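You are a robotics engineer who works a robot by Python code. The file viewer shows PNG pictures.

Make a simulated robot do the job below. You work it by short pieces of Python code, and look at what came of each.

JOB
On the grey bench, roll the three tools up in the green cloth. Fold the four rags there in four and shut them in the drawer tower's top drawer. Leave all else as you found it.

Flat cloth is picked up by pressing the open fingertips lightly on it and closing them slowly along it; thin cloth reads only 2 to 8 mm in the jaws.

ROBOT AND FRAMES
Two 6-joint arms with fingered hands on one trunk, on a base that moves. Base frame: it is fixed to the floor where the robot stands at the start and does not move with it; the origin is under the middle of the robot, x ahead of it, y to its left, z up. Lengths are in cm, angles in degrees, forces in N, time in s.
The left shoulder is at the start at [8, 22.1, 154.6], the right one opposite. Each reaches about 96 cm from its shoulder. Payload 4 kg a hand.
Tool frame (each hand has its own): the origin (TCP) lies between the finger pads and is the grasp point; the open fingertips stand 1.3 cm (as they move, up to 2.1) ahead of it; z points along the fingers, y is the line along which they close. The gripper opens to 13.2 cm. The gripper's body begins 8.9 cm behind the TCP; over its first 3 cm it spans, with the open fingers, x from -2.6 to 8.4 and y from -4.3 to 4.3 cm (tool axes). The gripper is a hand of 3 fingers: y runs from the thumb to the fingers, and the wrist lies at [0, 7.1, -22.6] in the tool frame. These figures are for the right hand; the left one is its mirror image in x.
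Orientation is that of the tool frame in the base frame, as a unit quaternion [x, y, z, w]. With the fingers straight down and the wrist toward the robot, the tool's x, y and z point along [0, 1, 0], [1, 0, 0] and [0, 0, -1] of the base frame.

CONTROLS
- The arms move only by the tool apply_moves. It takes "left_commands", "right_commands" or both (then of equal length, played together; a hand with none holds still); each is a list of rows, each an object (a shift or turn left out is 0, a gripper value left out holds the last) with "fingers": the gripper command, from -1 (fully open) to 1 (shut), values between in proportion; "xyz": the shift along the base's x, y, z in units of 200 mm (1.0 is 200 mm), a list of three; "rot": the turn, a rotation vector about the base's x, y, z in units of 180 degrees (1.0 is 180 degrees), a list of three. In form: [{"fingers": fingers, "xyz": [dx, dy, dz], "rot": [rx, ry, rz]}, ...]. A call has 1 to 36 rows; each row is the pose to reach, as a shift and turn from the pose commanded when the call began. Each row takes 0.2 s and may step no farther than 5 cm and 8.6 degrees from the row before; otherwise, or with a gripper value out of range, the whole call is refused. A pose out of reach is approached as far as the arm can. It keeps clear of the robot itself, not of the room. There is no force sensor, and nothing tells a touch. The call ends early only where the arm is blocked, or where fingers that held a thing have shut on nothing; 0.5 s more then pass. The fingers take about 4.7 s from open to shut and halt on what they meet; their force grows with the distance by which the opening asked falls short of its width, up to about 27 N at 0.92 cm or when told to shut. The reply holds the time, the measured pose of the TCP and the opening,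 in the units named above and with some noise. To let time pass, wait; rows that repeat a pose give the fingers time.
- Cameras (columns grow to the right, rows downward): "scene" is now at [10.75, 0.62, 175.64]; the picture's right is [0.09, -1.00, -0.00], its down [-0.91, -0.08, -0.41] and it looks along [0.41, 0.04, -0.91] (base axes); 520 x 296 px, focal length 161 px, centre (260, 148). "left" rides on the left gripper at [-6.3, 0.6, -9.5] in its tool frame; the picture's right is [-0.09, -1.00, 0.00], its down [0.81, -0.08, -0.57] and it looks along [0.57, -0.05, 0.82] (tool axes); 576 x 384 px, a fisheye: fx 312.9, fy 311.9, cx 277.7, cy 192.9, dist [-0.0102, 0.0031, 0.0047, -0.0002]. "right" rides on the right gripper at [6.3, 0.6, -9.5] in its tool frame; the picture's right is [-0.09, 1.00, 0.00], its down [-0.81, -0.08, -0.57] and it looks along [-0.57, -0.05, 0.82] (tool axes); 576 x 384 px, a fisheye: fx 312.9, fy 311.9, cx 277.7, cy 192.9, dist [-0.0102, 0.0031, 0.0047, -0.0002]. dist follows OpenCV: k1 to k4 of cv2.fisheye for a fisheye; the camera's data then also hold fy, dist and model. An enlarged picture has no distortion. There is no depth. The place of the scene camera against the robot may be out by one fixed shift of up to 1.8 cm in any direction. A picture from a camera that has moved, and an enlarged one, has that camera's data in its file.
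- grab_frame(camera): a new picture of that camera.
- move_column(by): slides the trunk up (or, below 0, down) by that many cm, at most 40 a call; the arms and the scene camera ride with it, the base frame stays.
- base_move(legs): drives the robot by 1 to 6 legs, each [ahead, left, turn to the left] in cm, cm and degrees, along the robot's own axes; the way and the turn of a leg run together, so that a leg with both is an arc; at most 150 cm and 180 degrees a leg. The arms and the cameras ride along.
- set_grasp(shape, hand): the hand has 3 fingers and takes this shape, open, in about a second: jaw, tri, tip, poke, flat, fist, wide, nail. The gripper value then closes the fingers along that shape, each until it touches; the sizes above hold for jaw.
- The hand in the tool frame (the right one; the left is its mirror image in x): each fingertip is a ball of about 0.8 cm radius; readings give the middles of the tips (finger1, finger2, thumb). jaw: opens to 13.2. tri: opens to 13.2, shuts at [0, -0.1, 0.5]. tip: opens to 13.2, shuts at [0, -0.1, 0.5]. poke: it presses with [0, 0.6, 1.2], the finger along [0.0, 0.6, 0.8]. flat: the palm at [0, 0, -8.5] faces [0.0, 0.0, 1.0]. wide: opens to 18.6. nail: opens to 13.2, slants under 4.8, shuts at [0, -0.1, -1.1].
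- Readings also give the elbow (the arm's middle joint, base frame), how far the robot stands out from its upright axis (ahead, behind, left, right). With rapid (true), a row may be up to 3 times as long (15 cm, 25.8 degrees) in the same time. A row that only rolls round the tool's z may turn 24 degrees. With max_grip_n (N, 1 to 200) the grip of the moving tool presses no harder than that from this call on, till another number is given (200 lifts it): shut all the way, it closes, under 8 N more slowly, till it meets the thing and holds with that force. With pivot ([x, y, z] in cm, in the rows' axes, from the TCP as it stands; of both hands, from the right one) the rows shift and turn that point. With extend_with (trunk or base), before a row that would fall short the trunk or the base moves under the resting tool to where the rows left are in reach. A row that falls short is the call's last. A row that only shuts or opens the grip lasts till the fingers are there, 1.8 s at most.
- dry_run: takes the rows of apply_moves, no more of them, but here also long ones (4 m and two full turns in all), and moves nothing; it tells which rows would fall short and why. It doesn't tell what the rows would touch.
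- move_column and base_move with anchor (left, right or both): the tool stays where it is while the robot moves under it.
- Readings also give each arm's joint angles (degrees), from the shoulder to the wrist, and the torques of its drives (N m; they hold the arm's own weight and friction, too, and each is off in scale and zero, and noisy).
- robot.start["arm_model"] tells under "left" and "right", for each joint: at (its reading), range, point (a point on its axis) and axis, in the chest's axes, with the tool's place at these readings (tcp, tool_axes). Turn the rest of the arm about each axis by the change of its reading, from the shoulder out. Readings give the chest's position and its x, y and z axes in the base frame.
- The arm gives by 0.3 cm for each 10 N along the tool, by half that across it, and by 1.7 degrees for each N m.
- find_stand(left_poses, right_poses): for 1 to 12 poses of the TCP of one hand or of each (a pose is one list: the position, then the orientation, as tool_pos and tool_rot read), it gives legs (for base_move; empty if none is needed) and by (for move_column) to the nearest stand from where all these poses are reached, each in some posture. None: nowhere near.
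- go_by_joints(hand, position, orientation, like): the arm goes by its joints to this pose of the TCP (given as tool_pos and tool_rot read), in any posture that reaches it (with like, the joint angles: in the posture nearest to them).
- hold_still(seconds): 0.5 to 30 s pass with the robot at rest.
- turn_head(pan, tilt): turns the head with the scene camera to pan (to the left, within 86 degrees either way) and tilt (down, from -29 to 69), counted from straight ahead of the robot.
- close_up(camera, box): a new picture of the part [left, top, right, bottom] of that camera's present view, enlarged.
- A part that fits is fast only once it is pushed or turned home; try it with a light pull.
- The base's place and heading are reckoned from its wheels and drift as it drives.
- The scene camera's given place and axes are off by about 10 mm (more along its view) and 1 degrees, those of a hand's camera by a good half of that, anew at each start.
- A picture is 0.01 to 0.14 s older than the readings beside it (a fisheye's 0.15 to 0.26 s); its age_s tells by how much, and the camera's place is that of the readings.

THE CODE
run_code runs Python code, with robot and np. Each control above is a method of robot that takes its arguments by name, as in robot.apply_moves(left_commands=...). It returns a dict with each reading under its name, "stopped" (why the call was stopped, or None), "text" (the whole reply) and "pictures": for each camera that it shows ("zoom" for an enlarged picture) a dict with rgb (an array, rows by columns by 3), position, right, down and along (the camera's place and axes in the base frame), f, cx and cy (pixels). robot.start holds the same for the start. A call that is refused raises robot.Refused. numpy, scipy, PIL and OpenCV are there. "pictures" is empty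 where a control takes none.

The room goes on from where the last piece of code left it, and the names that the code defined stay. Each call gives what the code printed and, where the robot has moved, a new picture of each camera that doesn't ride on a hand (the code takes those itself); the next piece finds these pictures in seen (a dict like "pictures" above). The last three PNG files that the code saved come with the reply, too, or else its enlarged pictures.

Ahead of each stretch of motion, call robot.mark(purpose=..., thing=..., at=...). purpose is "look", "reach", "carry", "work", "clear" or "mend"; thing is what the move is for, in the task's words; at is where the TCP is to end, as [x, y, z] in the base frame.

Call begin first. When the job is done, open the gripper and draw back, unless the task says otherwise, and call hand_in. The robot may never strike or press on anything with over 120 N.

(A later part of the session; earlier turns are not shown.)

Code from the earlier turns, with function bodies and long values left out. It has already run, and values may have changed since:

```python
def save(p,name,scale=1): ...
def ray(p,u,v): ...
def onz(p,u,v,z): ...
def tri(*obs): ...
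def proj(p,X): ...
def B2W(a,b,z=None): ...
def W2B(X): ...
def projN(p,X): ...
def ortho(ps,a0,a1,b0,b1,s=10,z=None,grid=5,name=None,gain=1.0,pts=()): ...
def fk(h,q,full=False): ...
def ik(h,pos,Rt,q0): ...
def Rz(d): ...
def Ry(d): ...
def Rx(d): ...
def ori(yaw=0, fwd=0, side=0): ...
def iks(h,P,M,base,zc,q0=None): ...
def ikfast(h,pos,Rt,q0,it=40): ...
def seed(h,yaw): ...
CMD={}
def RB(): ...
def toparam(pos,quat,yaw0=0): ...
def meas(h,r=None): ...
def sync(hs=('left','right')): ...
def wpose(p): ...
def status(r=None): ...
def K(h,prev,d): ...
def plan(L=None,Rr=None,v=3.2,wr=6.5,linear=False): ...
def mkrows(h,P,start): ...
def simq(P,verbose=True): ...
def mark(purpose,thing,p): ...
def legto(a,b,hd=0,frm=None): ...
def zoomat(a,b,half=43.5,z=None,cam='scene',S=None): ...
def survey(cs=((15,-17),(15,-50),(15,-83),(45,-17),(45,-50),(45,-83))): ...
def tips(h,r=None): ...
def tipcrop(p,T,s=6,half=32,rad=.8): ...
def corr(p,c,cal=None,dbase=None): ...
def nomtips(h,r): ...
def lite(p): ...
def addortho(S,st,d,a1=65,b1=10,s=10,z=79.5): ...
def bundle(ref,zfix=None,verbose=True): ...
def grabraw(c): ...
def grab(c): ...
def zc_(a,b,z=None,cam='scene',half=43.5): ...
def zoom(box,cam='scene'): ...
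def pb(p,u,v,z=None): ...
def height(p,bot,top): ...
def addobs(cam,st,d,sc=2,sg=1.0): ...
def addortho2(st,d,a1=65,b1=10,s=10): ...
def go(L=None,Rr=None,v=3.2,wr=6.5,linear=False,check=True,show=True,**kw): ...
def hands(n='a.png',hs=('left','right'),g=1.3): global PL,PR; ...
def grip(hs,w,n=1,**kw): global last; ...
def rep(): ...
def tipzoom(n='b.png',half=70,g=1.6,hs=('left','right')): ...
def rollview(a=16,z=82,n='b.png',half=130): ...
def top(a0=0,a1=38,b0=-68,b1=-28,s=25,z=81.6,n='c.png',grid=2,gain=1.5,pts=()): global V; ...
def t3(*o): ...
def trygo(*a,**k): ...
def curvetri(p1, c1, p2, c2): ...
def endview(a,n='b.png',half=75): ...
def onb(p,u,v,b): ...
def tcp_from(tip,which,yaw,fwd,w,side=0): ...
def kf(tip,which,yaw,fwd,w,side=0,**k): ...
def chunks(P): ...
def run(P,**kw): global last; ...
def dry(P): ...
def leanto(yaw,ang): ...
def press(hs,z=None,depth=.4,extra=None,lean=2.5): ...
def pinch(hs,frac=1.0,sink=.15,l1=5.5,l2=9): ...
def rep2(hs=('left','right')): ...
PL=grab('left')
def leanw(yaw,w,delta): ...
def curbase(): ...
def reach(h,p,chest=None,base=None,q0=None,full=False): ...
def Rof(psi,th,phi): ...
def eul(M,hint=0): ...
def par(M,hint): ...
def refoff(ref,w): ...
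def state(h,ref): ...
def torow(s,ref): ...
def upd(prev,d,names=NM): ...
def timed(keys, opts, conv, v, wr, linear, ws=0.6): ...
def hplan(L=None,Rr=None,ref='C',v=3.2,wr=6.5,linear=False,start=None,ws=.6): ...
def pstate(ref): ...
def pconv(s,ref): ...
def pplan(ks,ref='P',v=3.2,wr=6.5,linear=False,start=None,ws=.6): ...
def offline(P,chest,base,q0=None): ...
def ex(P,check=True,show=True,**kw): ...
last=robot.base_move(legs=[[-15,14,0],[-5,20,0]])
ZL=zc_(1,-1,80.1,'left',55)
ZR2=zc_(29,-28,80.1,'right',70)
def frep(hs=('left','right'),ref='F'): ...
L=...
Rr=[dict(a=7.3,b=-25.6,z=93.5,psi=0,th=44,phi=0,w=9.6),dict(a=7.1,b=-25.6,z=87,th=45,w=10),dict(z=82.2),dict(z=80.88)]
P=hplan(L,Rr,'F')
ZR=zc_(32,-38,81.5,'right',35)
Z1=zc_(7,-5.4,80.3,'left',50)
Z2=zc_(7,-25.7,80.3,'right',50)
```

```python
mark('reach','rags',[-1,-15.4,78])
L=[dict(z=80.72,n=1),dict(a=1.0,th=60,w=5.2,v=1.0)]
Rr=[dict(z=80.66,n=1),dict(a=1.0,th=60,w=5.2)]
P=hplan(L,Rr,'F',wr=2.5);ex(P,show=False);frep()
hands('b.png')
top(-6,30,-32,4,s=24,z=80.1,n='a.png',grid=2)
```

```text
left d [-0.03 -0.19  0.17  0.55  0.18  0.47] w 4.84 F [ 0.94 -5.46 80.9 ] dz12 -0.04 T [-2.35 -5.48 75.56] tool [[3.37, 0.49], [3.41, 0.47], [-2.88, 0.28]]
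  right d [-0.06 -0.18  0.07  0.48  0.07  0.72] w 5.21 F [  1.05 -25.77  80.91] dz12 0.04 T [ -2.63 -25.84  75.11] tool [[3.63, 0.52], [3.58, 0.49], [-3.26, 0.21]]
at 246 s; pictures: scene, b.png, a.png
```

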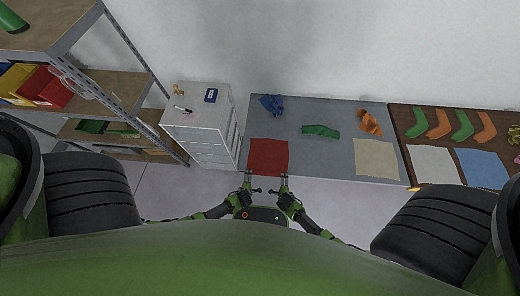

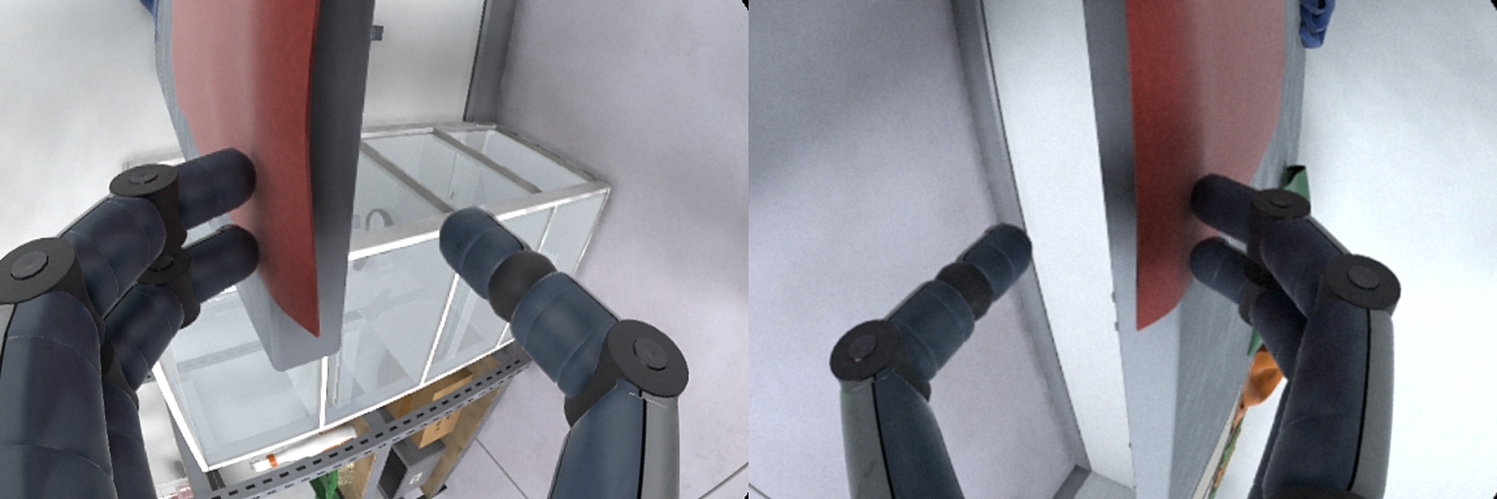

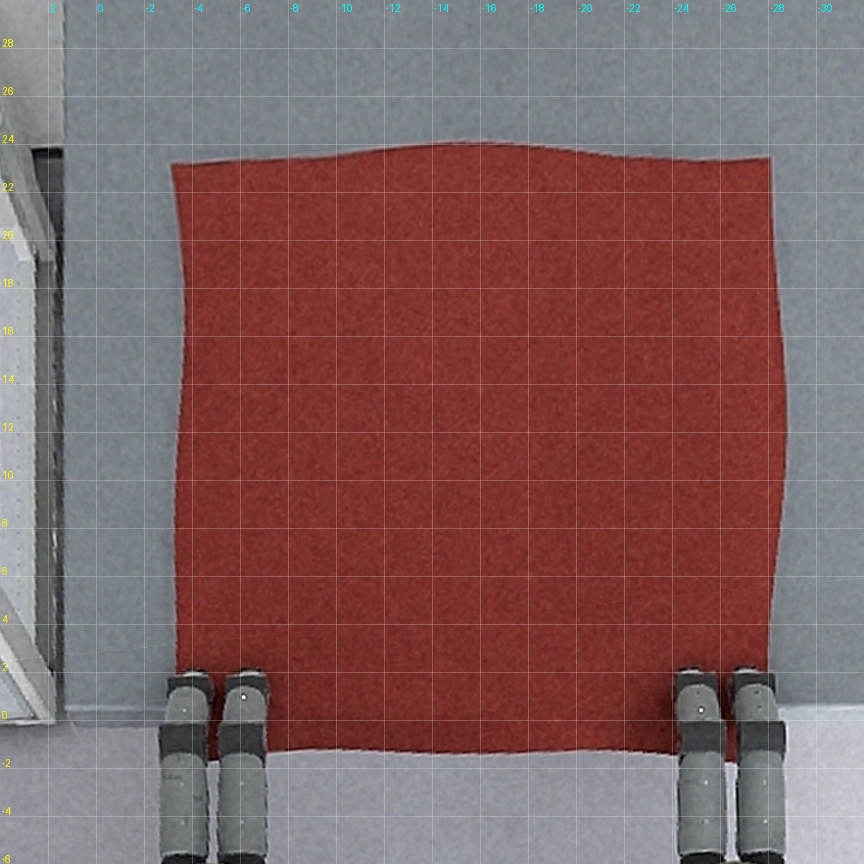

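```python
print(state('left','T'),state('right','T'))
ks=[dict(a=-1.8,z=76.0,w=4.4,th=61),dict(a=-.72,z=77.3,w=3.0,th=62),dict(a=-.68,z=79.9,w=1.9),dict(a=-.3,z=80.8,w=1.6),dict(a=.5,z=81.1,w=1.1),dict(w=0,n=3)]
P=hplan(ks,ks,'T',v=1.1,ws=.55);print(len(P['left']));ex(P,show=False);frep()
hands('b.png')
top(-6,30,-32,4,s=24,z=80.1,n='a.png',grid=2)
```

```text
[-2.54 -5.3  74.79  0.   60.    0.    5.2 ] [ -2.54 -25.6   74.73   0.    60.     0.     5.2 ]
12
  left d [ 0.01 -0.15  0.03  0.33 -0.1   0.46] w 0.58 F [ 1.09 -5.46 82.47] dz12 0.19 T [ 0.49 -5.4  81.82] tool [[0.67, 0.28], [0.45, 0.28], [-0.3, 0.06]]
  right d [-0.02 -0.13 -0.03 -0.63  0.02 -0.52] w 0.0 F [  1.22 -25.78  82.09] dz12 0.10 T [  0.6  -25.76  81.58] tool [[0.4, 0.56], [0.31, 0.6], [-0.39, 0.27]]
at 249 s; pictures: scene, b.png, a.png
```

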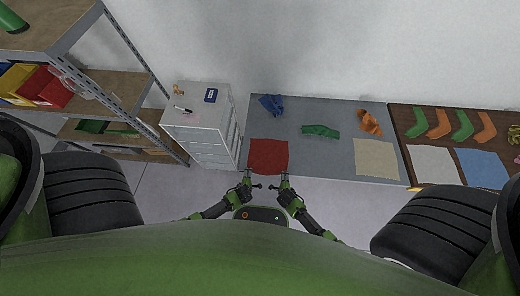

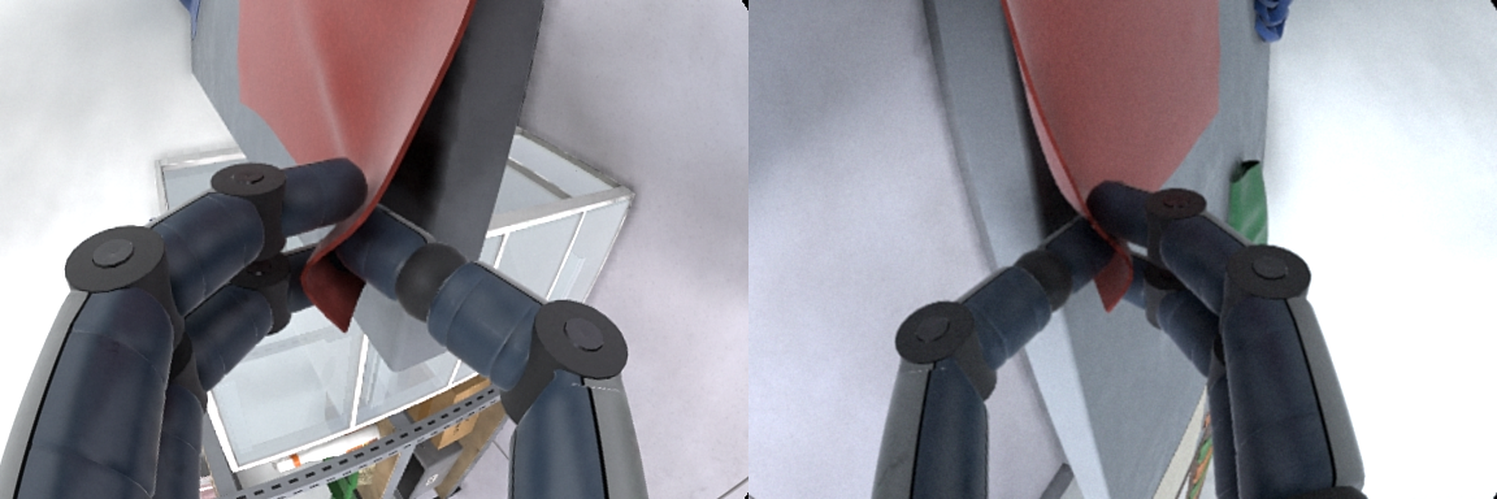

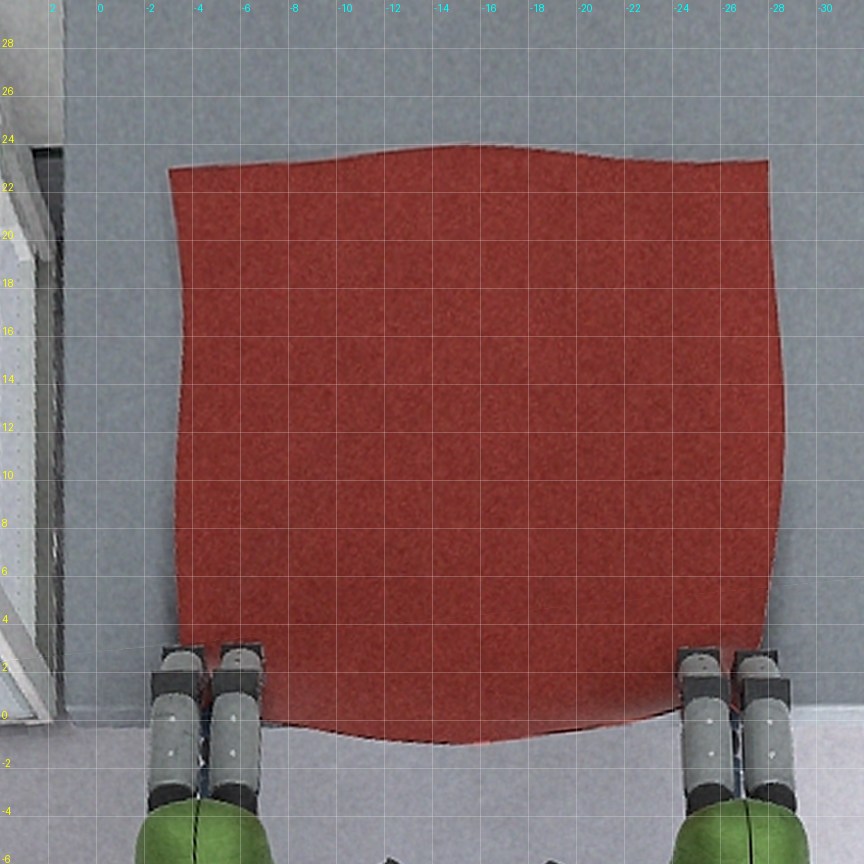

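```python
Z1=zc_(.6,-5.4,82,'left',55);Z2=zc_(.6,-25.7,82,'right',55);save(np.hstack([Z1['rgb'],Z2['rgb']]),'b.png',1.3)
ZS=zc_(0,-26,82,'scene',12);save(ZS['rgb'],'a.png',1.7)
```

```text
at 249 s; pictures: b.png, a.png
```

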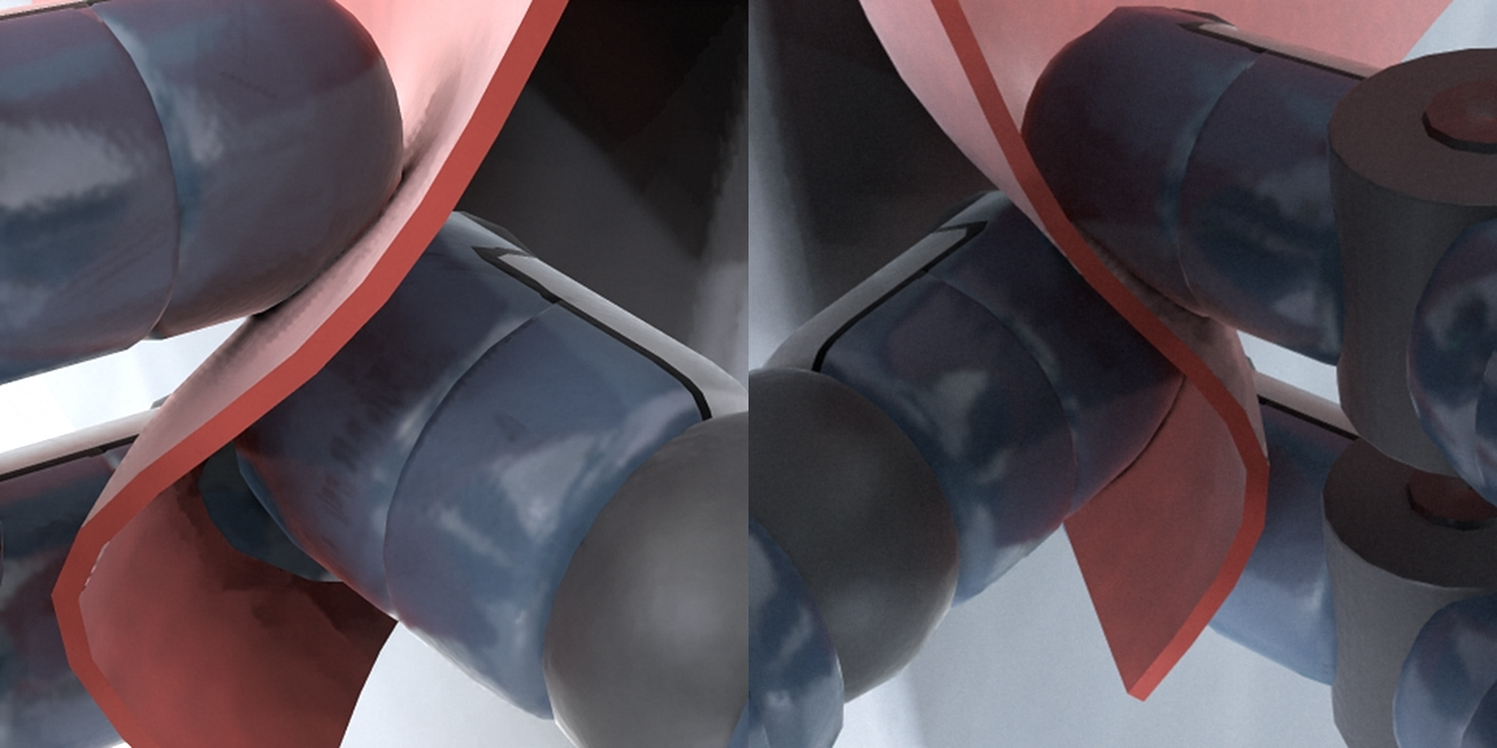

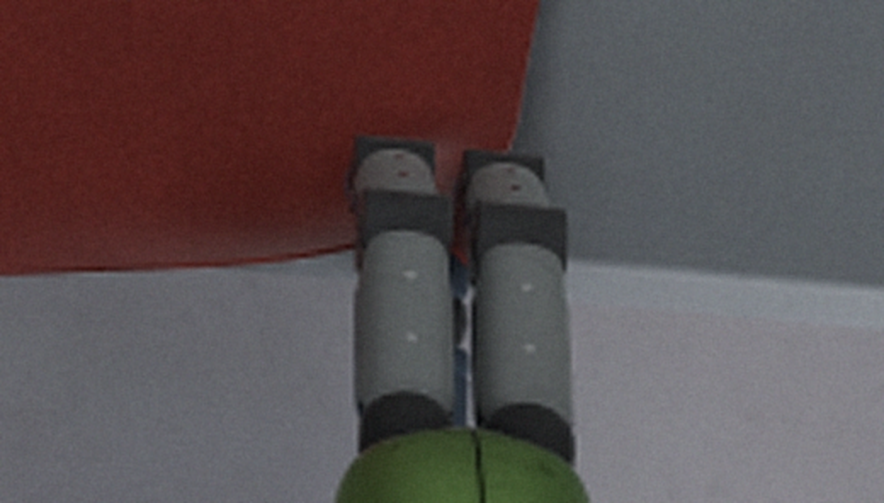

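```python
print(pstate('P'))
mark('work','rags',[3.5,-15.4,92])
P=pplan([dict(a=3.5,z=92,d=19.9,th=62)],'P',v=1.6);ex(P,show=False);frep()
hands('b.png')
ZS=zc_(8,-15,86,'scene',32);save(ZS['rgb'],'a.png',1.7)
```

```text
[  0.97 -15.45  81.87   0.    62.     0.     0.    20.3    0.     0.  ]
  left d [ 0.02 -0.12 -0.01  0.25  0.16  0.47] w 0.58 F [ 3.63 -5.63 92.56] dz12 0.18 T [ 3.03 -5.56 91.91] tool [[0.67, 0.28], [0.45, 0.28], [-0.3, 0.06]]
  right d [ 0.   -0.1  -0.03 -0.41 -0.09 -0.27] w 0.0 F [  3.78 -25.55  92.22] dz12 0.10 T [  3.16 -25.53  91.71] tool [[0.4, 0.56], [0.31, 0.6], [-0.39, 0.27]]
at 251 s; pictures: scene, b.png, a.png
```

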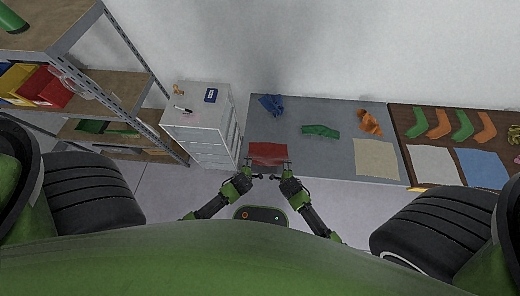

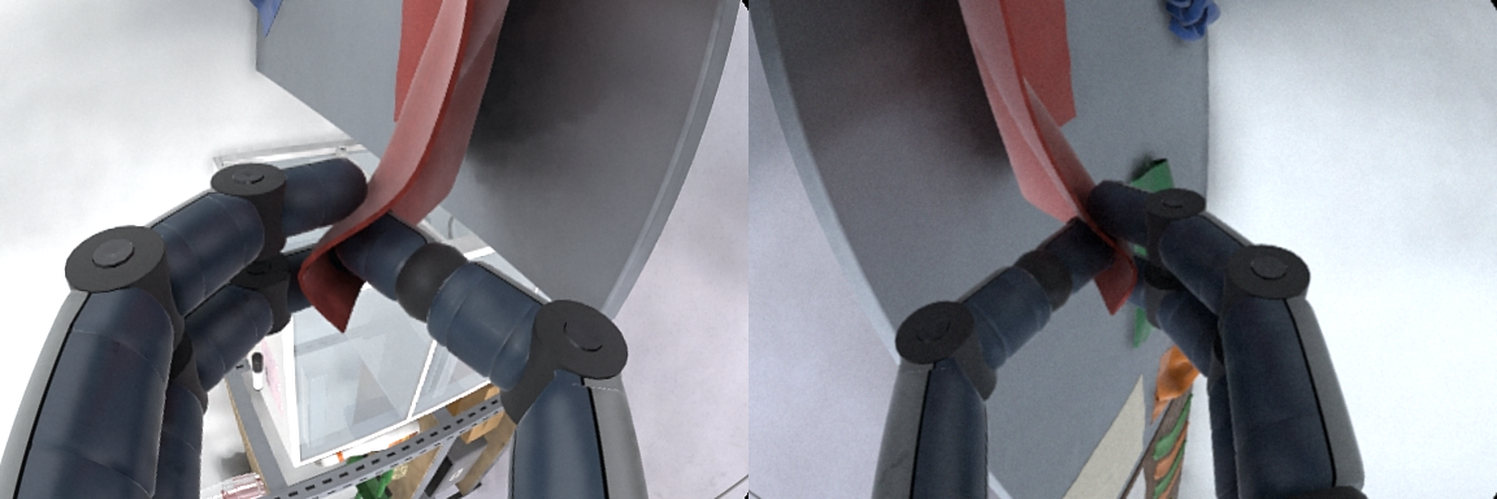

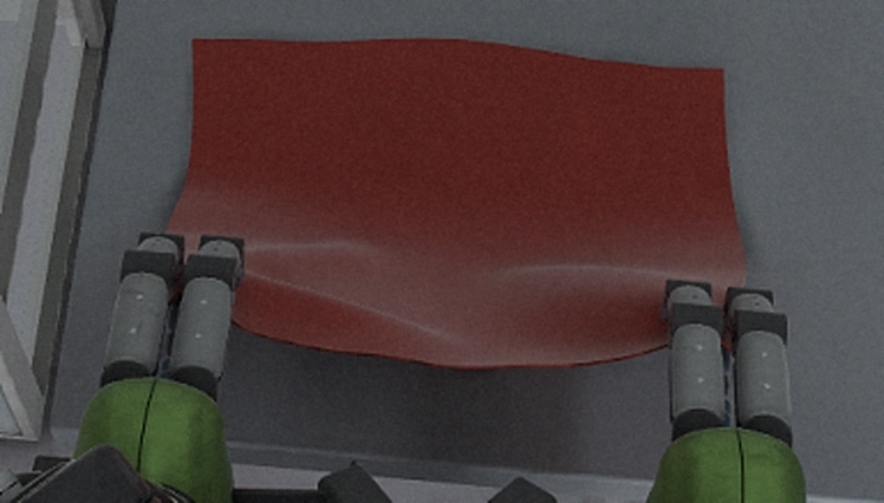

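```python
ks=[dict(a=6.5,z=101,d=20.3),dict(a=8,b=-14,z=105.2,psi=-12,th=62),dict(a=9.3,b=-10.5,z=105.4,psi=-50,th=60),dict(a=10.4,b=-6.5,z=105.4,psi=-90,th=54)]
P=pplan(ks,'P',v=2.4,wr=5.5);print(len(P['left']));simq(P)
mark('work','rags',[10.4,-6.5,105.4])
ex(P,show=False);frep()
hands('b.png')
ZS=zc_(10,-8,92,'scene',45);save(ZS['rgb'],'a.png',1.9)
```

```text
22
left rows 22 ik err 0.00 min [ -40.  -26.   89.  -15. -107.  -86.] max [  3.  19. 128.  17. -71.  42.] end [   0.   19.   89.   15. -107.  -86.]
right rows 22 ik err 2.58 min [ -59.  -28.   81.  -22. -115.   30.] max [-30.  24. 128.  -8. -69. 144.] end [ -57.   24.   81.   -8. -115.  144.]
right hand would fall short: row 15, 16, 17, 18, 19, 20, 21, 22 (row 15: joint 5 at its end (1 is at the shoulder); short by 1.2 cm and 5.0 degrees; the last pose is in reach with the trunk moved by 5.0 cm; with extend_with the robot looks for a place from which the rows are in reach)
left fingertips at the last pose, as now bent (base frame): [[67.0, -51.9, 106.0], [69.3, -51.0, 106.0], [67.9, -50.8, 105.4]]
right fingertips at the last pose, as now bent (base frame): [[50.0, -57.4, 105.6], [47.7, -58.0, 105.6], [48.7, -57.1, 105.1]]
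left rows 22 ik err 0.00 min [ -40.  -26.   89.  -15. -107.  -86.] max [  3.  19. 128.  17. -71.  42.] end [   0.   19.   89.   15. -107.  -86.]
right rows 22 ik err 2.58 min [ -59.  -28.   81.  -22. -115.   30.] max [-30.  24. 128.  -8. -69. 144.] end [ -57.   24.   81.   -8. -115.  144.]
Traceback (most recent call last):
  File "code125", line 4, in <module>
    ex(P,show=False);frep()
    ~~^^^^^^^^^^^^^^
  File "code114", line 66, in ex
    if 'fall short' in t: print(t[:900]);simq(P);raise Exception('not reachable')
                                                 ^^^^^^^^^^^^^^^^^^^^^^^^^^^^^^^^
Exception: not reachable
at 251 s; pictures: scene
```

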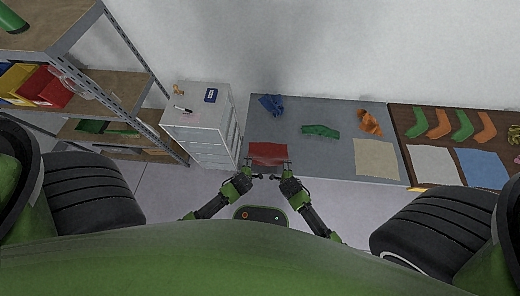

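```python
def pe(s,chest=None,base=None):
    r=pconv(np.array(s,float),'P');return [reach(h,r[h][:6],chest,base)[1][4] if reach(h,r[h][:6],chest,base)[0]<.1 else 'x%.0f'%reach(h,r[h][:6],chest,base)[0] for h in r]
for psi,a in ((-45,9),(-70,10),(-90,10.4)):
  for b in (-7,-14,-20):
    print(psi,b,[(th,pe([a,b,105.3,psi,th,0,0,20.3,0,0])) for th in (15,30,45,60,75)])
for b,z in ((-20,92),(-27,92),(-9,82),(-16,82),(-22,82)): print(b,z,[(th,pe([10.4,b,z,-90,th,0,0,20.3,0,0])) for th in (15,25,35,45)])
```

```text
-45 -7 [(15, ['x16', 'x5']), (30, ['x8', 'x3']), (45, [-113, 'x1']), (60, [-98, -114]), (75, [-83, -112])]
-45 -14 [(15, ['x17', 'x8']), (30, ['x8', 'x5']), (45, [-112, 'x1']), (60, [-95, -113]), (75, [-77, -109])]
-45 -20 [(15, ['x17', 'x12']), (30, ['x8', 'x6']), (45, [-111, 'x1']), (60, [-93, -110]), (75, [-73, -106])]
-70 -7 [(15, ['x8', -110]), (30, ['x3', -114]), (45, [-112, 'x1']), (60, [-103, 'x2']), (75, [-94, 'x3'])]
-70 -14 [(15, ['x9', -114]), (30, ['x4', 'x1']), (45, [-111, 'x2']), (60, [-100, 'x3']), (75, [-89, 'x4'])]
-70 -20 [(15, ['x9', 'x2']), (30, ['x3', 'x2']), (45, [-110, 'x2']), (60, [-97, 'x3']), (75, [-84, 'x3'])]
-90 -7 [(15, ['x2', -101]), (30, [-115, -109]), (45, [-110, -114]), (60, [-105, 'x2']), (75, [-99, 'x2'])]
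-90 -14 [(15, ['x3', -105]), (30, [-115, -112]), (45, [-109, 'x2']), (60, [-102, 'x4']), (75, [-95, 'x6'])]
-90 -20 [(15, ['x2', -108]), (30, [-114, -114]), (45, [-107, 'x3']), (60, [-99, 'x5']), (75, [-91, 'x7'])]
-20 92 [(15, [-98, -87]), (25, [-95, -90]), (35, [-90, -94]), (45, [-85, -97])]
-27 92 [(15, [-92, -91]), (25, [-91, -92]), (35, [-87, -95]), (45, [-81, -97])]
-9 82 [(15, [-80, -65]), (25, [-76, -69]), (35, [-72, -73]), (45, [-67, -74])]
-16 82 [(15, [-74, -69]), (25, [-74, -72]), (35, [-69, -76]), (45, [-64, -78])]
-22 82 [(15, ['x3', -73]), (25, ['x1', -74]), (35, [-62, -77]), (45, [-57, -80])]
at 251 s; pictures: none, as the robot has not moved
```

```python
PN=['a','b','z','psi','th','phi','w','d','rot','tilt','tw']  # tw: left minus right lean
def pstate(ref):
    l,r=state('left',ref),state('right',ref);c=(l+r)/2;e=l[:2]-r[:2];ang=np.degrees(np.arctan2(-e[0],e[1]))
    return np.r_[c[:5],(r[5]-l[5])/2,c[6],np.linalg.norm(e),(ang-c[3]+180)%360-180,l[2]-r[2],l[4]-r[4]]
def pconv(s,ref):
    an=np.radians(s[3]+s[8]);e=np.array([-np.sin(an),np.cos(an),s[9]/s[7]])*s[7]/2
    return {'left':torow(np.r_[s[:3]+e,s[3],s[4]+s[10]/2,-s[5],s[6]],ref),'right':torow(np.r_[s[:3]-e,s[3],s[4]-s[10]/2,s[5],s[6]],ref)}
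ks=[dict(a=6.5,z=101,d=20.3),dict(a=8.5,b=-12.5,z=105,psi=-12,th=64),dict(a=10.2,b=-8,z=105,psi=-45,th=62),dict(a=10.8,b=-6,psi=-68,th=42,tw=14),dict(a=10.4,b=-6.5,psi=-90,th=36,tw=0)]
P=pplan(ks,'P',v=2.4,wr=5.5);print(len(P['left']));simq(P);print(dry(P)['text'][:400])
```

```text
26
left rows 26 ik err 0.00 min [ -40.  -26.   92.  -15. -113.  -84.] max [  6.  20. 128.  17. -71.  42.] end [  -8.   20.   92.   -4. -113.  -84.]
right rows 26 ik err 0.77 min [ -59.  -28.   97.  -24. -115.   30.] max [-30.  17. 127.   6. -69. 143.] end [ -52.   17.   97.    3. -111.  143.]
right hand would fall short: row 17, 18, 19 (row 17: joint 5 at its end (1 is at the shoulder); short by 0.5 cm and 3.0 degrees; another posture of the arm reaches the last pose; with extend_with the robot looks for a place from which the rows are in reach)
left fingertips at the last pose, as now bent (base frame): [[67.1, -52.0, 105.5], [69.3, -51.2, 105.5], [68.0, -50.8, 105.2]]
right fingertip
at 251 s; pictures: scene
```

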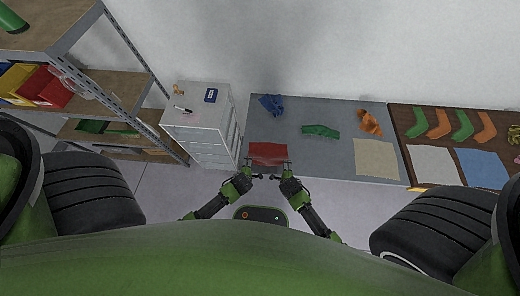

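```python
best=None
for a1 in (12,15,18):
  for th,tw in ((62,0),(54,14),(48,20)):
    for b1 in (-8,-3):
      ks=[dict(a=7,z=101,d=20.3),dict(a=10.5,b=-12.5,z=104.9,psi=-12,th=64),dict(a=a1,b=b1,z=104.9,psi=-45,th=th,tw=tw),dict(a=a1-1,b=b1+2,psi=-68,th=40,tw=20),dict(a=10.4,b=-6.5,psi=-90,th=36,tw=0)]
      P=pplan(ks,'P',v=2.4,wr=5.5);r=simq(P,False);print(a1,th,tw,b1,len(P['left']),{h:round(r[h],2) for h in r})
```

```text
12 62 0 -8 29 {'left': 0.0, 'right': 0.44}
12 62 0 -3 29 {'left': 0.0, 'right': 0.0}
12 54 14 -8 27 {'left': 0.0, 'right': 0.78}
12 54 14 -3 27 {'left': 0.0, 'right': 0.0}
12 48 20 -8 27 {'left': 0.0, 'right': 1.61}
12 48 20 -3 27 {'left': 0.0, 'right': 0.65}
15 62 0 -8 29 {'left': 0.0, 'right': 0.0}
15 62 0 -3 29 {'left': 0.0, 'right': 0.0}
15 54 14 -8 27 {'left': 0.0, 'right': 0.19}
15 54 14 -3 27 {'left': 0.0, 'right': 0.0}
15 48 20 -8 27 {'left': 0.0, 'right': 1.18}
15 48 20 -3 27 {'left': 0.0, 'right': 0.09}
18 62 0 -8 29 {'left': 0.0, 'right': 0.0}
18 62 0 -3 29 {'left': 0.0, 'right': 0.0}
18 54 14 -8 27 {'left': 0.0, 'right': 0.0}
18 54 14 -3 27 {'left': 0.0, 'right': 0.0}
18 48 20 -8 27 {'left': 0.0, 'right': 0.6}
18 48 20 -3 27 {'left': 0.0, 'right': 0.0}
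at 251 s; pictures: none, as the robot has not moved
```

```python
ks=[dict(a=7,z=101,d=20.3),dict(a=10.5,b=-12,z=104.9,psi=-12,th=64),dict(a=14.5,b=-6,z=104.9,psi=-45,th=58,tw=6),dict(a=13.5,b=-4.5,psi=-68,th=41,tw=18),dict(a=10.4,b=-6.5,psi=-90,th=36,tw=0)]
P=pplan(ks,'P',v=2.4,wr=5.5);print(len(P['left']))
ex(P,show=False);frep()
hands('b.png')
ZS=zc_(10,-8,92,'scene',45);save(ZS['rgb'],'a.png',1.9)
```

```text
27
left hand would fall short: row 25, 26 (row 25: the arm would meet the other arm; short by 0.6 cm and 3.0 degrees; another posture of the arm reaches the last pose; with extend_with the robot looks for a place from which the rows are in reach)
right hand would fall short: row 26 (row 26: the arm would meet the other arm; short by 0.5 cm and 3.0 degrees; another posture of the arm reaches the last pose; with extend_with the robot looks for a place from which the rows are in reach)
left fingertips at the last pose, as now bent (base frame): [[67.1, -52.0, 105.4], [69.3, -51.2, 105.4], [68.0, -50.8, 105.1]]
right fingertips at the last pose, as now bent (base frame): [[50.0, -57.4, 105.0], [47.7, -58.1, 105.0], [48.6, -57.1, 104.7]]
left rows 27 ik err 0.00 min [ -40.  -26.   92.  -15. -113.  -84.] max [  8.  20. 126.  17. -71.  43.] end [  -8.   20.   92.   -4. -113.  -84.]
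right rows 27 ik err 0.00 min [ -53.  -29.   97.  -21. -114.   30.] max [-30.  17. 126.   8. -68. 143.] end [ -52.   17.   97.    3. -111.  143.]
Traceback (most recent call last):
  File "code129", line 3, in <module>
    ex(P,show=False);frep()
    ~~^^^^^^^^^^^^^^
  File "code114", line 66, in ex
    if 'fall short' in t: print(t[:900]);simq(P);raise Exception('not reachable')
                                                 ^^^^^^^^^^^^^^^^^^^^^^^^^^^^^^^^
Exception: not reachable
at 251 s; pictures: scene
```

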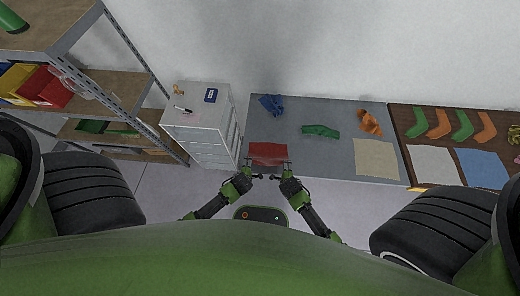

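```python
import re
def why(P):
    t=dry(P)['text'];return 'OK' if 'fall short' not in t else ' | '.join(l[:150] for l in t.split('\n') if 'fall short' in l)
for (tL,tR,b0,phi) in ((44,30,-6.5,0),(50,28,-6.5,0),(36,36,-6.5,4),(44,30,-10,0),(44,30,-3,0),(50,36,-6.5,3)):
    th=(tL+tR)/2;tw=tL-tR
    ks=[dict(a=7,z=101,d=20.3),dict(a=10.5,b=-12,z=104.9,psi=-12,th=64),dict(a=14.5,b=-6,z=104.9,psi=-45,th=58,tw=6),dict(a=13.5,b=-4.5,psi=-68,th=41,tw=18),dict(a=10.4,b=b0,psi=-90,th=th,tw=tw,phi=phi),
        dict(b=b0-13.5,z=92.4),dict(b=b0-9,z=87),dict(b=b0-2.5,z=82.2,th=36,tw=6)]
    P=pplan(ks,'P',v=2.4,wr=5.5);print((tL,tR,b0,phi),len(P['left']),why(P))
```

```text
(44, 30, -6.5, 0) 43 left hand would fall short: row 21, 22 (row 21: the arm would meet the other arm; short by 0.8 cm and 3.0 degrees; another posture of the arm reaches  | right hand would fall short: row 22, 36 (row 22: the arm would meet the other arm; short by 0.4 cm and 2.0 degrees; the last pose is in reach with the
(50, 28, -6.5, 0) 43 right hand would fall short: row 36 (row 36: the arm would meet the other arm; short by 0.4 cm and 0.0 degrees; the last pose is in reach with the tru
(36, 36, -6.5, 4) 44 left hand would fall short: row 21 (row 21: the arm would meet the other arm; short by 2.3 cm and 11.0 degrees; another posture of the arm reaches the | right hand would fall short: row 21, 32, 33 (row 21: the arm would meet the other arm; short by 1.4 cm and 6.0 degrees; the last pose is in reach with
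(44, 30, -10, 0) 43 left hand would fall short: row 22, 23 (row 22: the arm would meet the other arm; short by 1.6 cm and 3.0 degrees; another posture of the arm reaches 
(44, 30, -3, 0) 43 left hand would fall short: row 21, 22 (row 21: the arm would meet the other arm; short by 0.5 cm and 3.0 degrees; another posture of the arm reaches  | right hand would fall short: row 21, 22, 34, 35, 36 (row 21: the arm would meet the other arm; short by 1.2 cm and 4.0 degrees; the last pose is in re
(50, 36, -6.5, 3) 44 OK
at 251 s; pictures: scene
```

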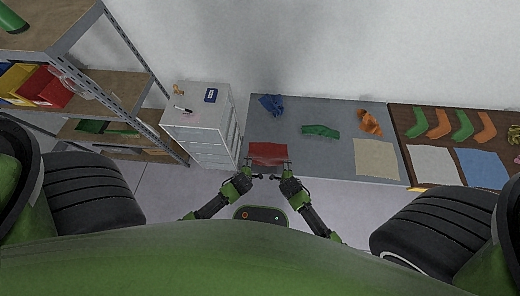

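```python
def turnkeys(psi,rot,tL,tR,phi,b0):
    return [dict(a=7,z=101,d=20.3),dict(a=10.5,b=-12,z=104.9,psi=-12,th=64),dict(a=14.5,b=-6,z=104.9,psi=-45,th=58,tw=6),dict(a=13.5,b=-4.5,psi=-66,rot=rot*.4,th=43,tw=18),dict(a=10.4,b=b0,psi=psi,rot=rot,th=(tL+tR)/2,tw=tL-tR,phi=phi)]
for psi,rot,tL,tR,phi in ((-90,0,50,36,3),(-80,-10,50,33,2),(-75,-15,48,32,2)):
  for bf in (-7,-11):
    ks=turnkeys(psi,rot,tL,tR,phi,-6.5)+[dict(b=-20,z=92.4),dict(b=-15.5,z=87),dict(b=bf,z=82.0,th=35,tw=10)]
    P=pplan(ks,'P',v=2.4,wr=5.5);print((psi,rot,tL,tR,phi,bf),len(P['left']),why(P))
```

```text
(-90, 0, 50, 36, 3, -7) 44 left hand would fall short: row 21 (row 21: the arm would meet the other arm; short by 2.3 cm and 9.0 degrees; another posture of the arm reaches the  | right hand would fall short: row 21 (row 21: the arm would meet the other arm; short by 0.5 cm and 3.0 degrees; the last pose is in reach with the tru
(-90, 0, 50, 36, 3, -11) 42 left hand would fall short: row 22 (row 22: the arm would meet the other arm; short by 2.3 cm and 9.0 degrees; another posture of the arm reaches the  | right hand would fall short: row 22 (row 22: the arm would meet the other arm; short by 0.5 cm and 3.0 degrees; the last pose is in reach with the tru
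(-80, -10, 50, 33, 2, -7) 42 left hand would fall short: row 22, 23 (row 22: the arm would meet the other arm; short by 2.5 cm and 3.0 degrees; another posture of the arm reaches  | right hand would fall short: row 21, 22 (row 21: the arm would meet the other arm; short by 0.8 cm and 2.0 degrees; the last pose is in reach with the
(-80, -10, 50, 33, 2, -11) 40 left hand would fall short: row 23, 24 (row 23: the arm would meet the other arm; short by 2.5 cm and 3.0 degrees; another posture of the arm reaches  | right hand would fall short: row 22, 23 (row 22: the arm would meet the other arm; short by 0.8 cm and 2.0 degrees; the last pose is in reach with the
(-75, -15, 48, 32, 2, -7) 42 left hand would fall short: row 21, 22 (row 21: the arm would meet the other arm; short by 1.1 cm and 2.0 degrees; another posture of the arm reaches 
(-75, -15, 48, 32, 2, -11) 40 left hand would fall short: row 22, 23 (row 22: the arm would meet the other arm; short by 1.1 cm and 2.0 degrees; another posture of the arm reaches
at 251 s; pictures: scene
```

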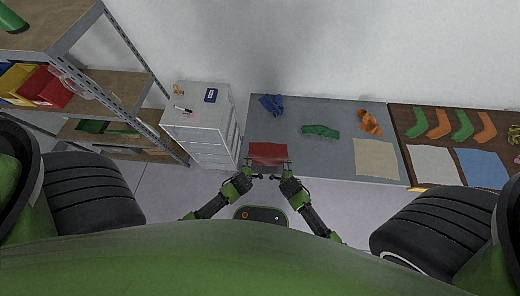

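```python
def turnkeys(psi,rot,tL,tR,phi,b0):
    return [dict(a=7,z=101,d=20.3),dict(a=10.5,b=-12,z=104.9,psi=-12,th=64),dict(a=14.5,b=-6,z=104.9,psi=-45,th=59,tw=8),dict(a=13.5,b=-4.5,psi=-67,rot=rot*.4,th=47,tw=30),dict(a=10.4,b=b0,psi=psi,rot=rot,th=(tL+tR)/2,tw=tL-tR,phi=phi)]
for psi,rot,tL,tR,phi in ((-90,0,62,26,0),(-90,0,56,22,0)):
  for bf in (-7,-11):
    ks=turnkeys(psi,rot,tL,tR,phi,-6.5)+[dict(b=-20,z=92.4,th=38,tw=24),dict(b=-15.5,z=87),dict(b=bf,z=82.0,th=34,tw=16)]
    P=pplan(ks,'P',v=2.4,wr=5.5);print((psi,rot,tL,tR,phi,bf),len(P['left']),why(P))
    P=pplan(ks[:5],'P',v=2.4,wr=5.5);print('   ',len(P['left']),why(P))
```

```text
(-90, 0, 62, 26, 0, -7) 44 OK
    27 OK
(-90, 0, 62, 26, 0, -11) 42 OK
    27 OK
(-90, 0, 56, 22, 0, -7) 44 OK
    27 OK
(-90, 0, 56, 22, 0, -11) 42 OK
    27 OK
at 251 s; pictures: scene
```

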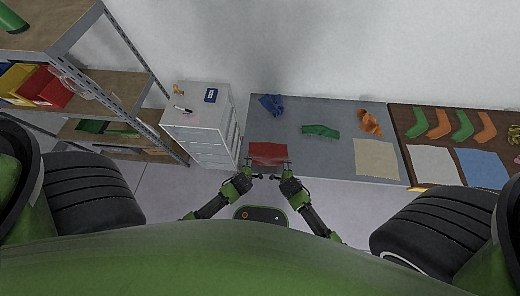

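```python
P=pplan(turnkeys(-90,0,57,25,0,-6.5),'P',v=2.4,wr=5.5)
ex(P,show=False);frep()
hands('b.png')
ZS=zc_(10,-8,92,'scene',45);save(ZS['rgb'],'a.png',1.9)
```

```text
left d [ 0.02 -0.09 -0.04 -0.1  -0.1  -0.34] w 0.52 F [ 20.53  -6.71 105.34] dz12 0.09 T [ 20.63  -6.1  104.83] tool [[0.48, 0.24], [0.44, 0.35], [-0.3, 0.06]]
  right d [ 0.01 -0.13  0.03  0.32  0.02 -0.24] w 0.0 F [  0.3   -7.   105.01] dz12 0.02 T [  0.31  -6.24 104.98] tool [[0.45, 0.56], [0.29, 0.51], [-0.34, 0.24]]
at 259 s; pictures: scene, b.png, a.png
```

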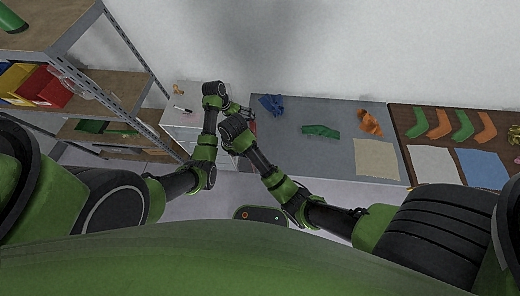

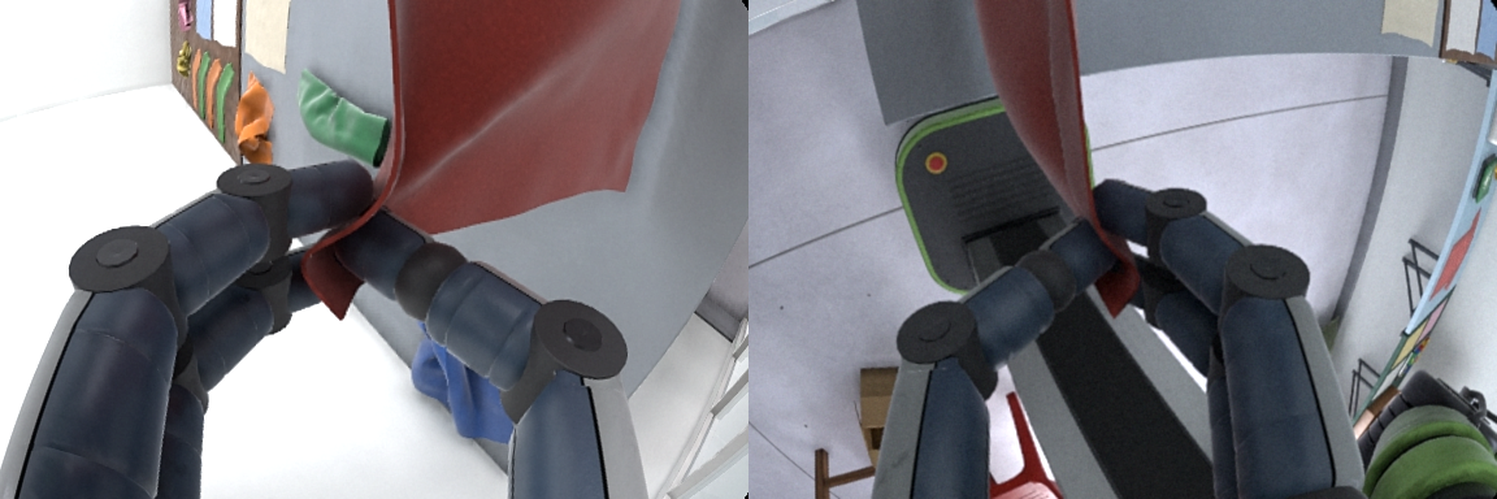

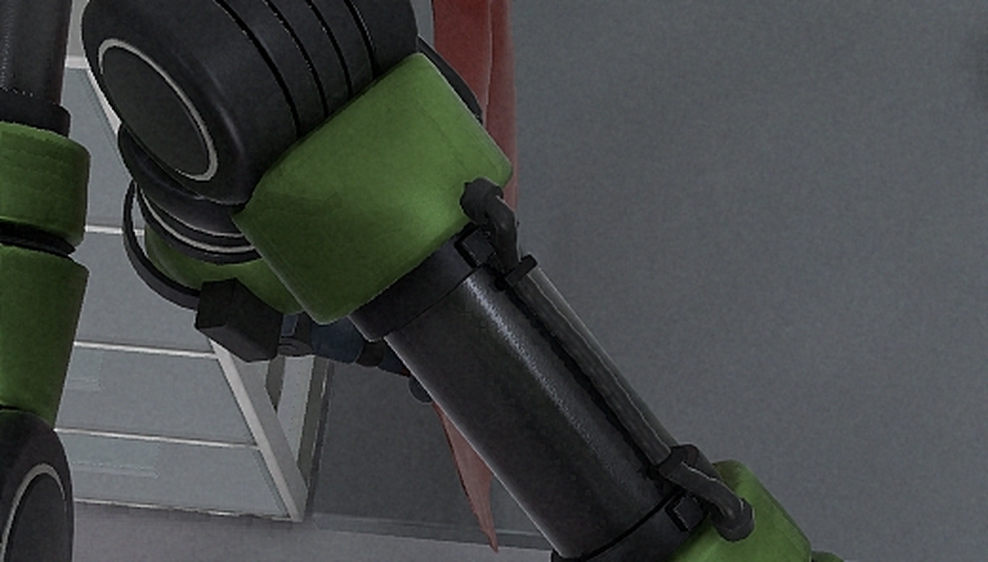

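```python
for z in (80.2,81.2,82.2):
    print(z,'far',pb(PL,627/1.3,190/1.3,z),'hem',pb(PL,680/1.3,2/1.3,z),'near',pb(ZS,497/1.9,552/1.9,z))
ZL=zc_(18,-7,81,'left',70);save(ZL['rgb'],'a.png',1.5)
ZR=zc_(32,-40,82,'left',35);save(ZR['rgb'],'b.png',1.5)
```

```text
80.2 far [24.01 -7.75 80.2 ] hem [ 9.5  -7.95 80.2 ] near [-0.66 -8.99 80.2 ]
81.2 far [23.7  -7.47 81.2 ] hem [ 9.68 -7.66 81.2 ] near [-0.94 -9.05 81.2 ]
82.2 far [23.4  -7.19 82.2 ] hem [ 9.86 -7.37 82.2 ] near [-1.22 -9.11 82.2 ]
at 259 s; pictures: a.png, b.png
```

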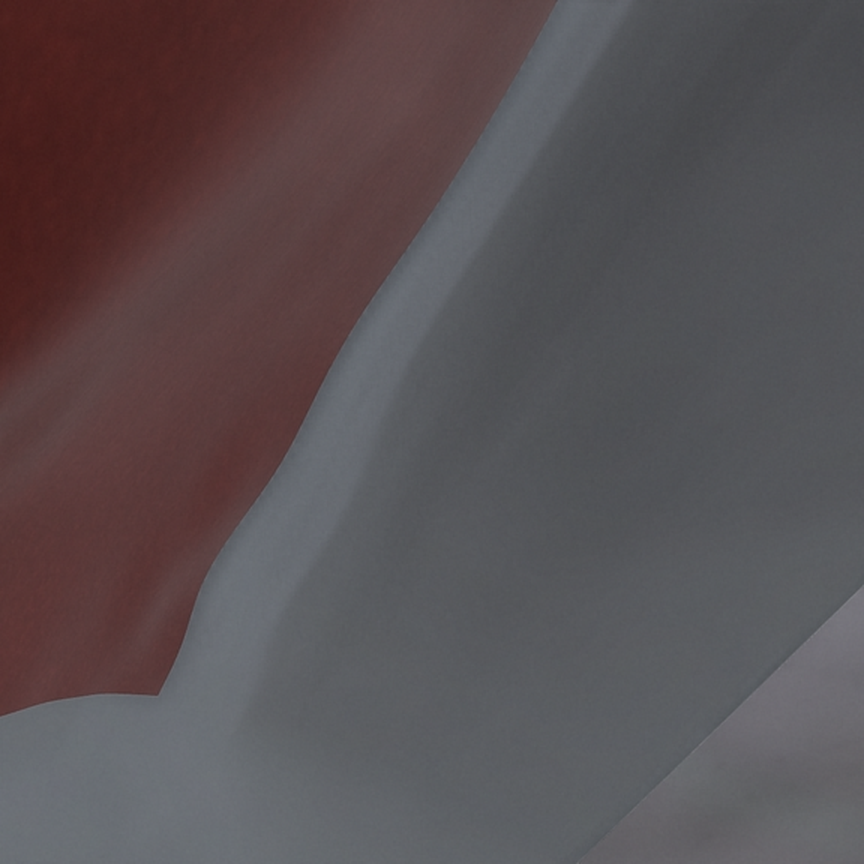

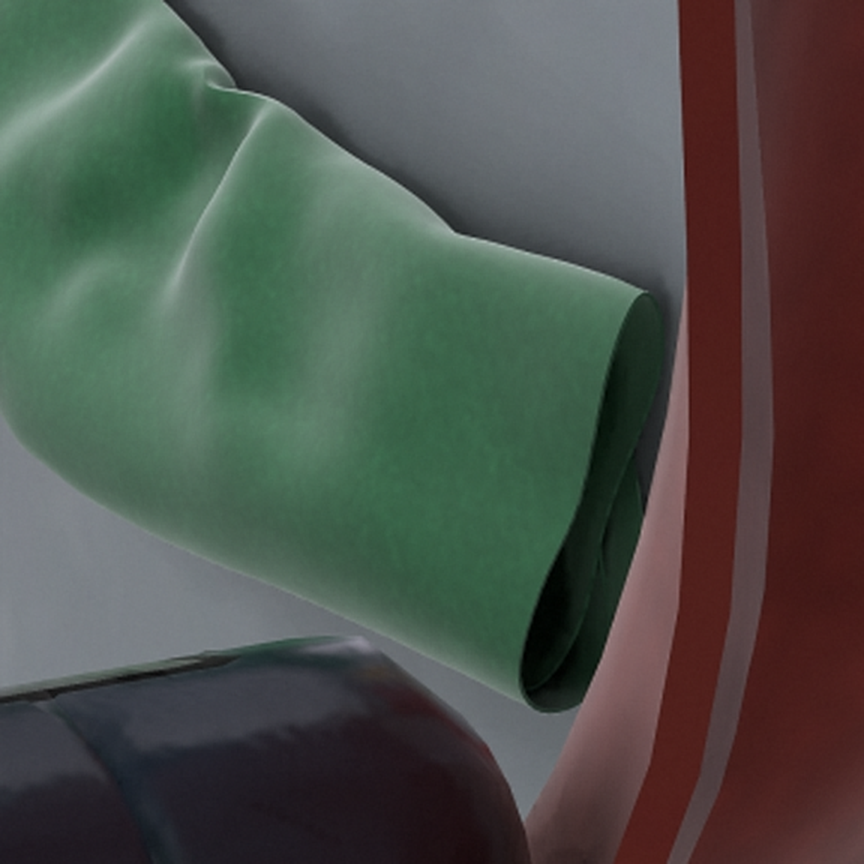

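```python
ks=[dict(a=9.2,b=-8.2,z=104.0),dict(b=-11.5,z=101.8),dict(b=-22.3,z=92.0,th=38,tw=24)]
P=pplan(ks+[dict(b=-18,z=87.5),dict(b=-12,z=82,th=34,tw=16)],'P',v=1.6,wr=5);print(why(P))
P=pplan(ks,'P',v=1.6,wr=5)
mark('work','rags',[9.2,-22.3,92]);ex(P,show=False);frep()
hands('b.png')
top(-6,30,-36,0,s=24,z=80.2,n='a.png',grid=2)
```

```text
OK
  left d [ 0.02 -0.23  0.02 -0.09 -0.   -0.03] w 0.53 F [ 19.32 -22.71  92.47] dz12 0.10 T [ 19.42 -22.04  92.04] tool [[0.48, 0.24], [0.44, 0.35], [-0.3, 0.06]]
  right d [ 0.01 -0.09  0.01 -0.27  0.13  0.  ] w 0.0 F [ -0.91 -22.76  92.09] dz12 0.04 T [ -0.89 -21.99  92.05] tool [[0.45, 0.56], [0.29, 0.51], [-0.34, 0.24]]
at 263 s; pictures: scene, b.png, a.png
```

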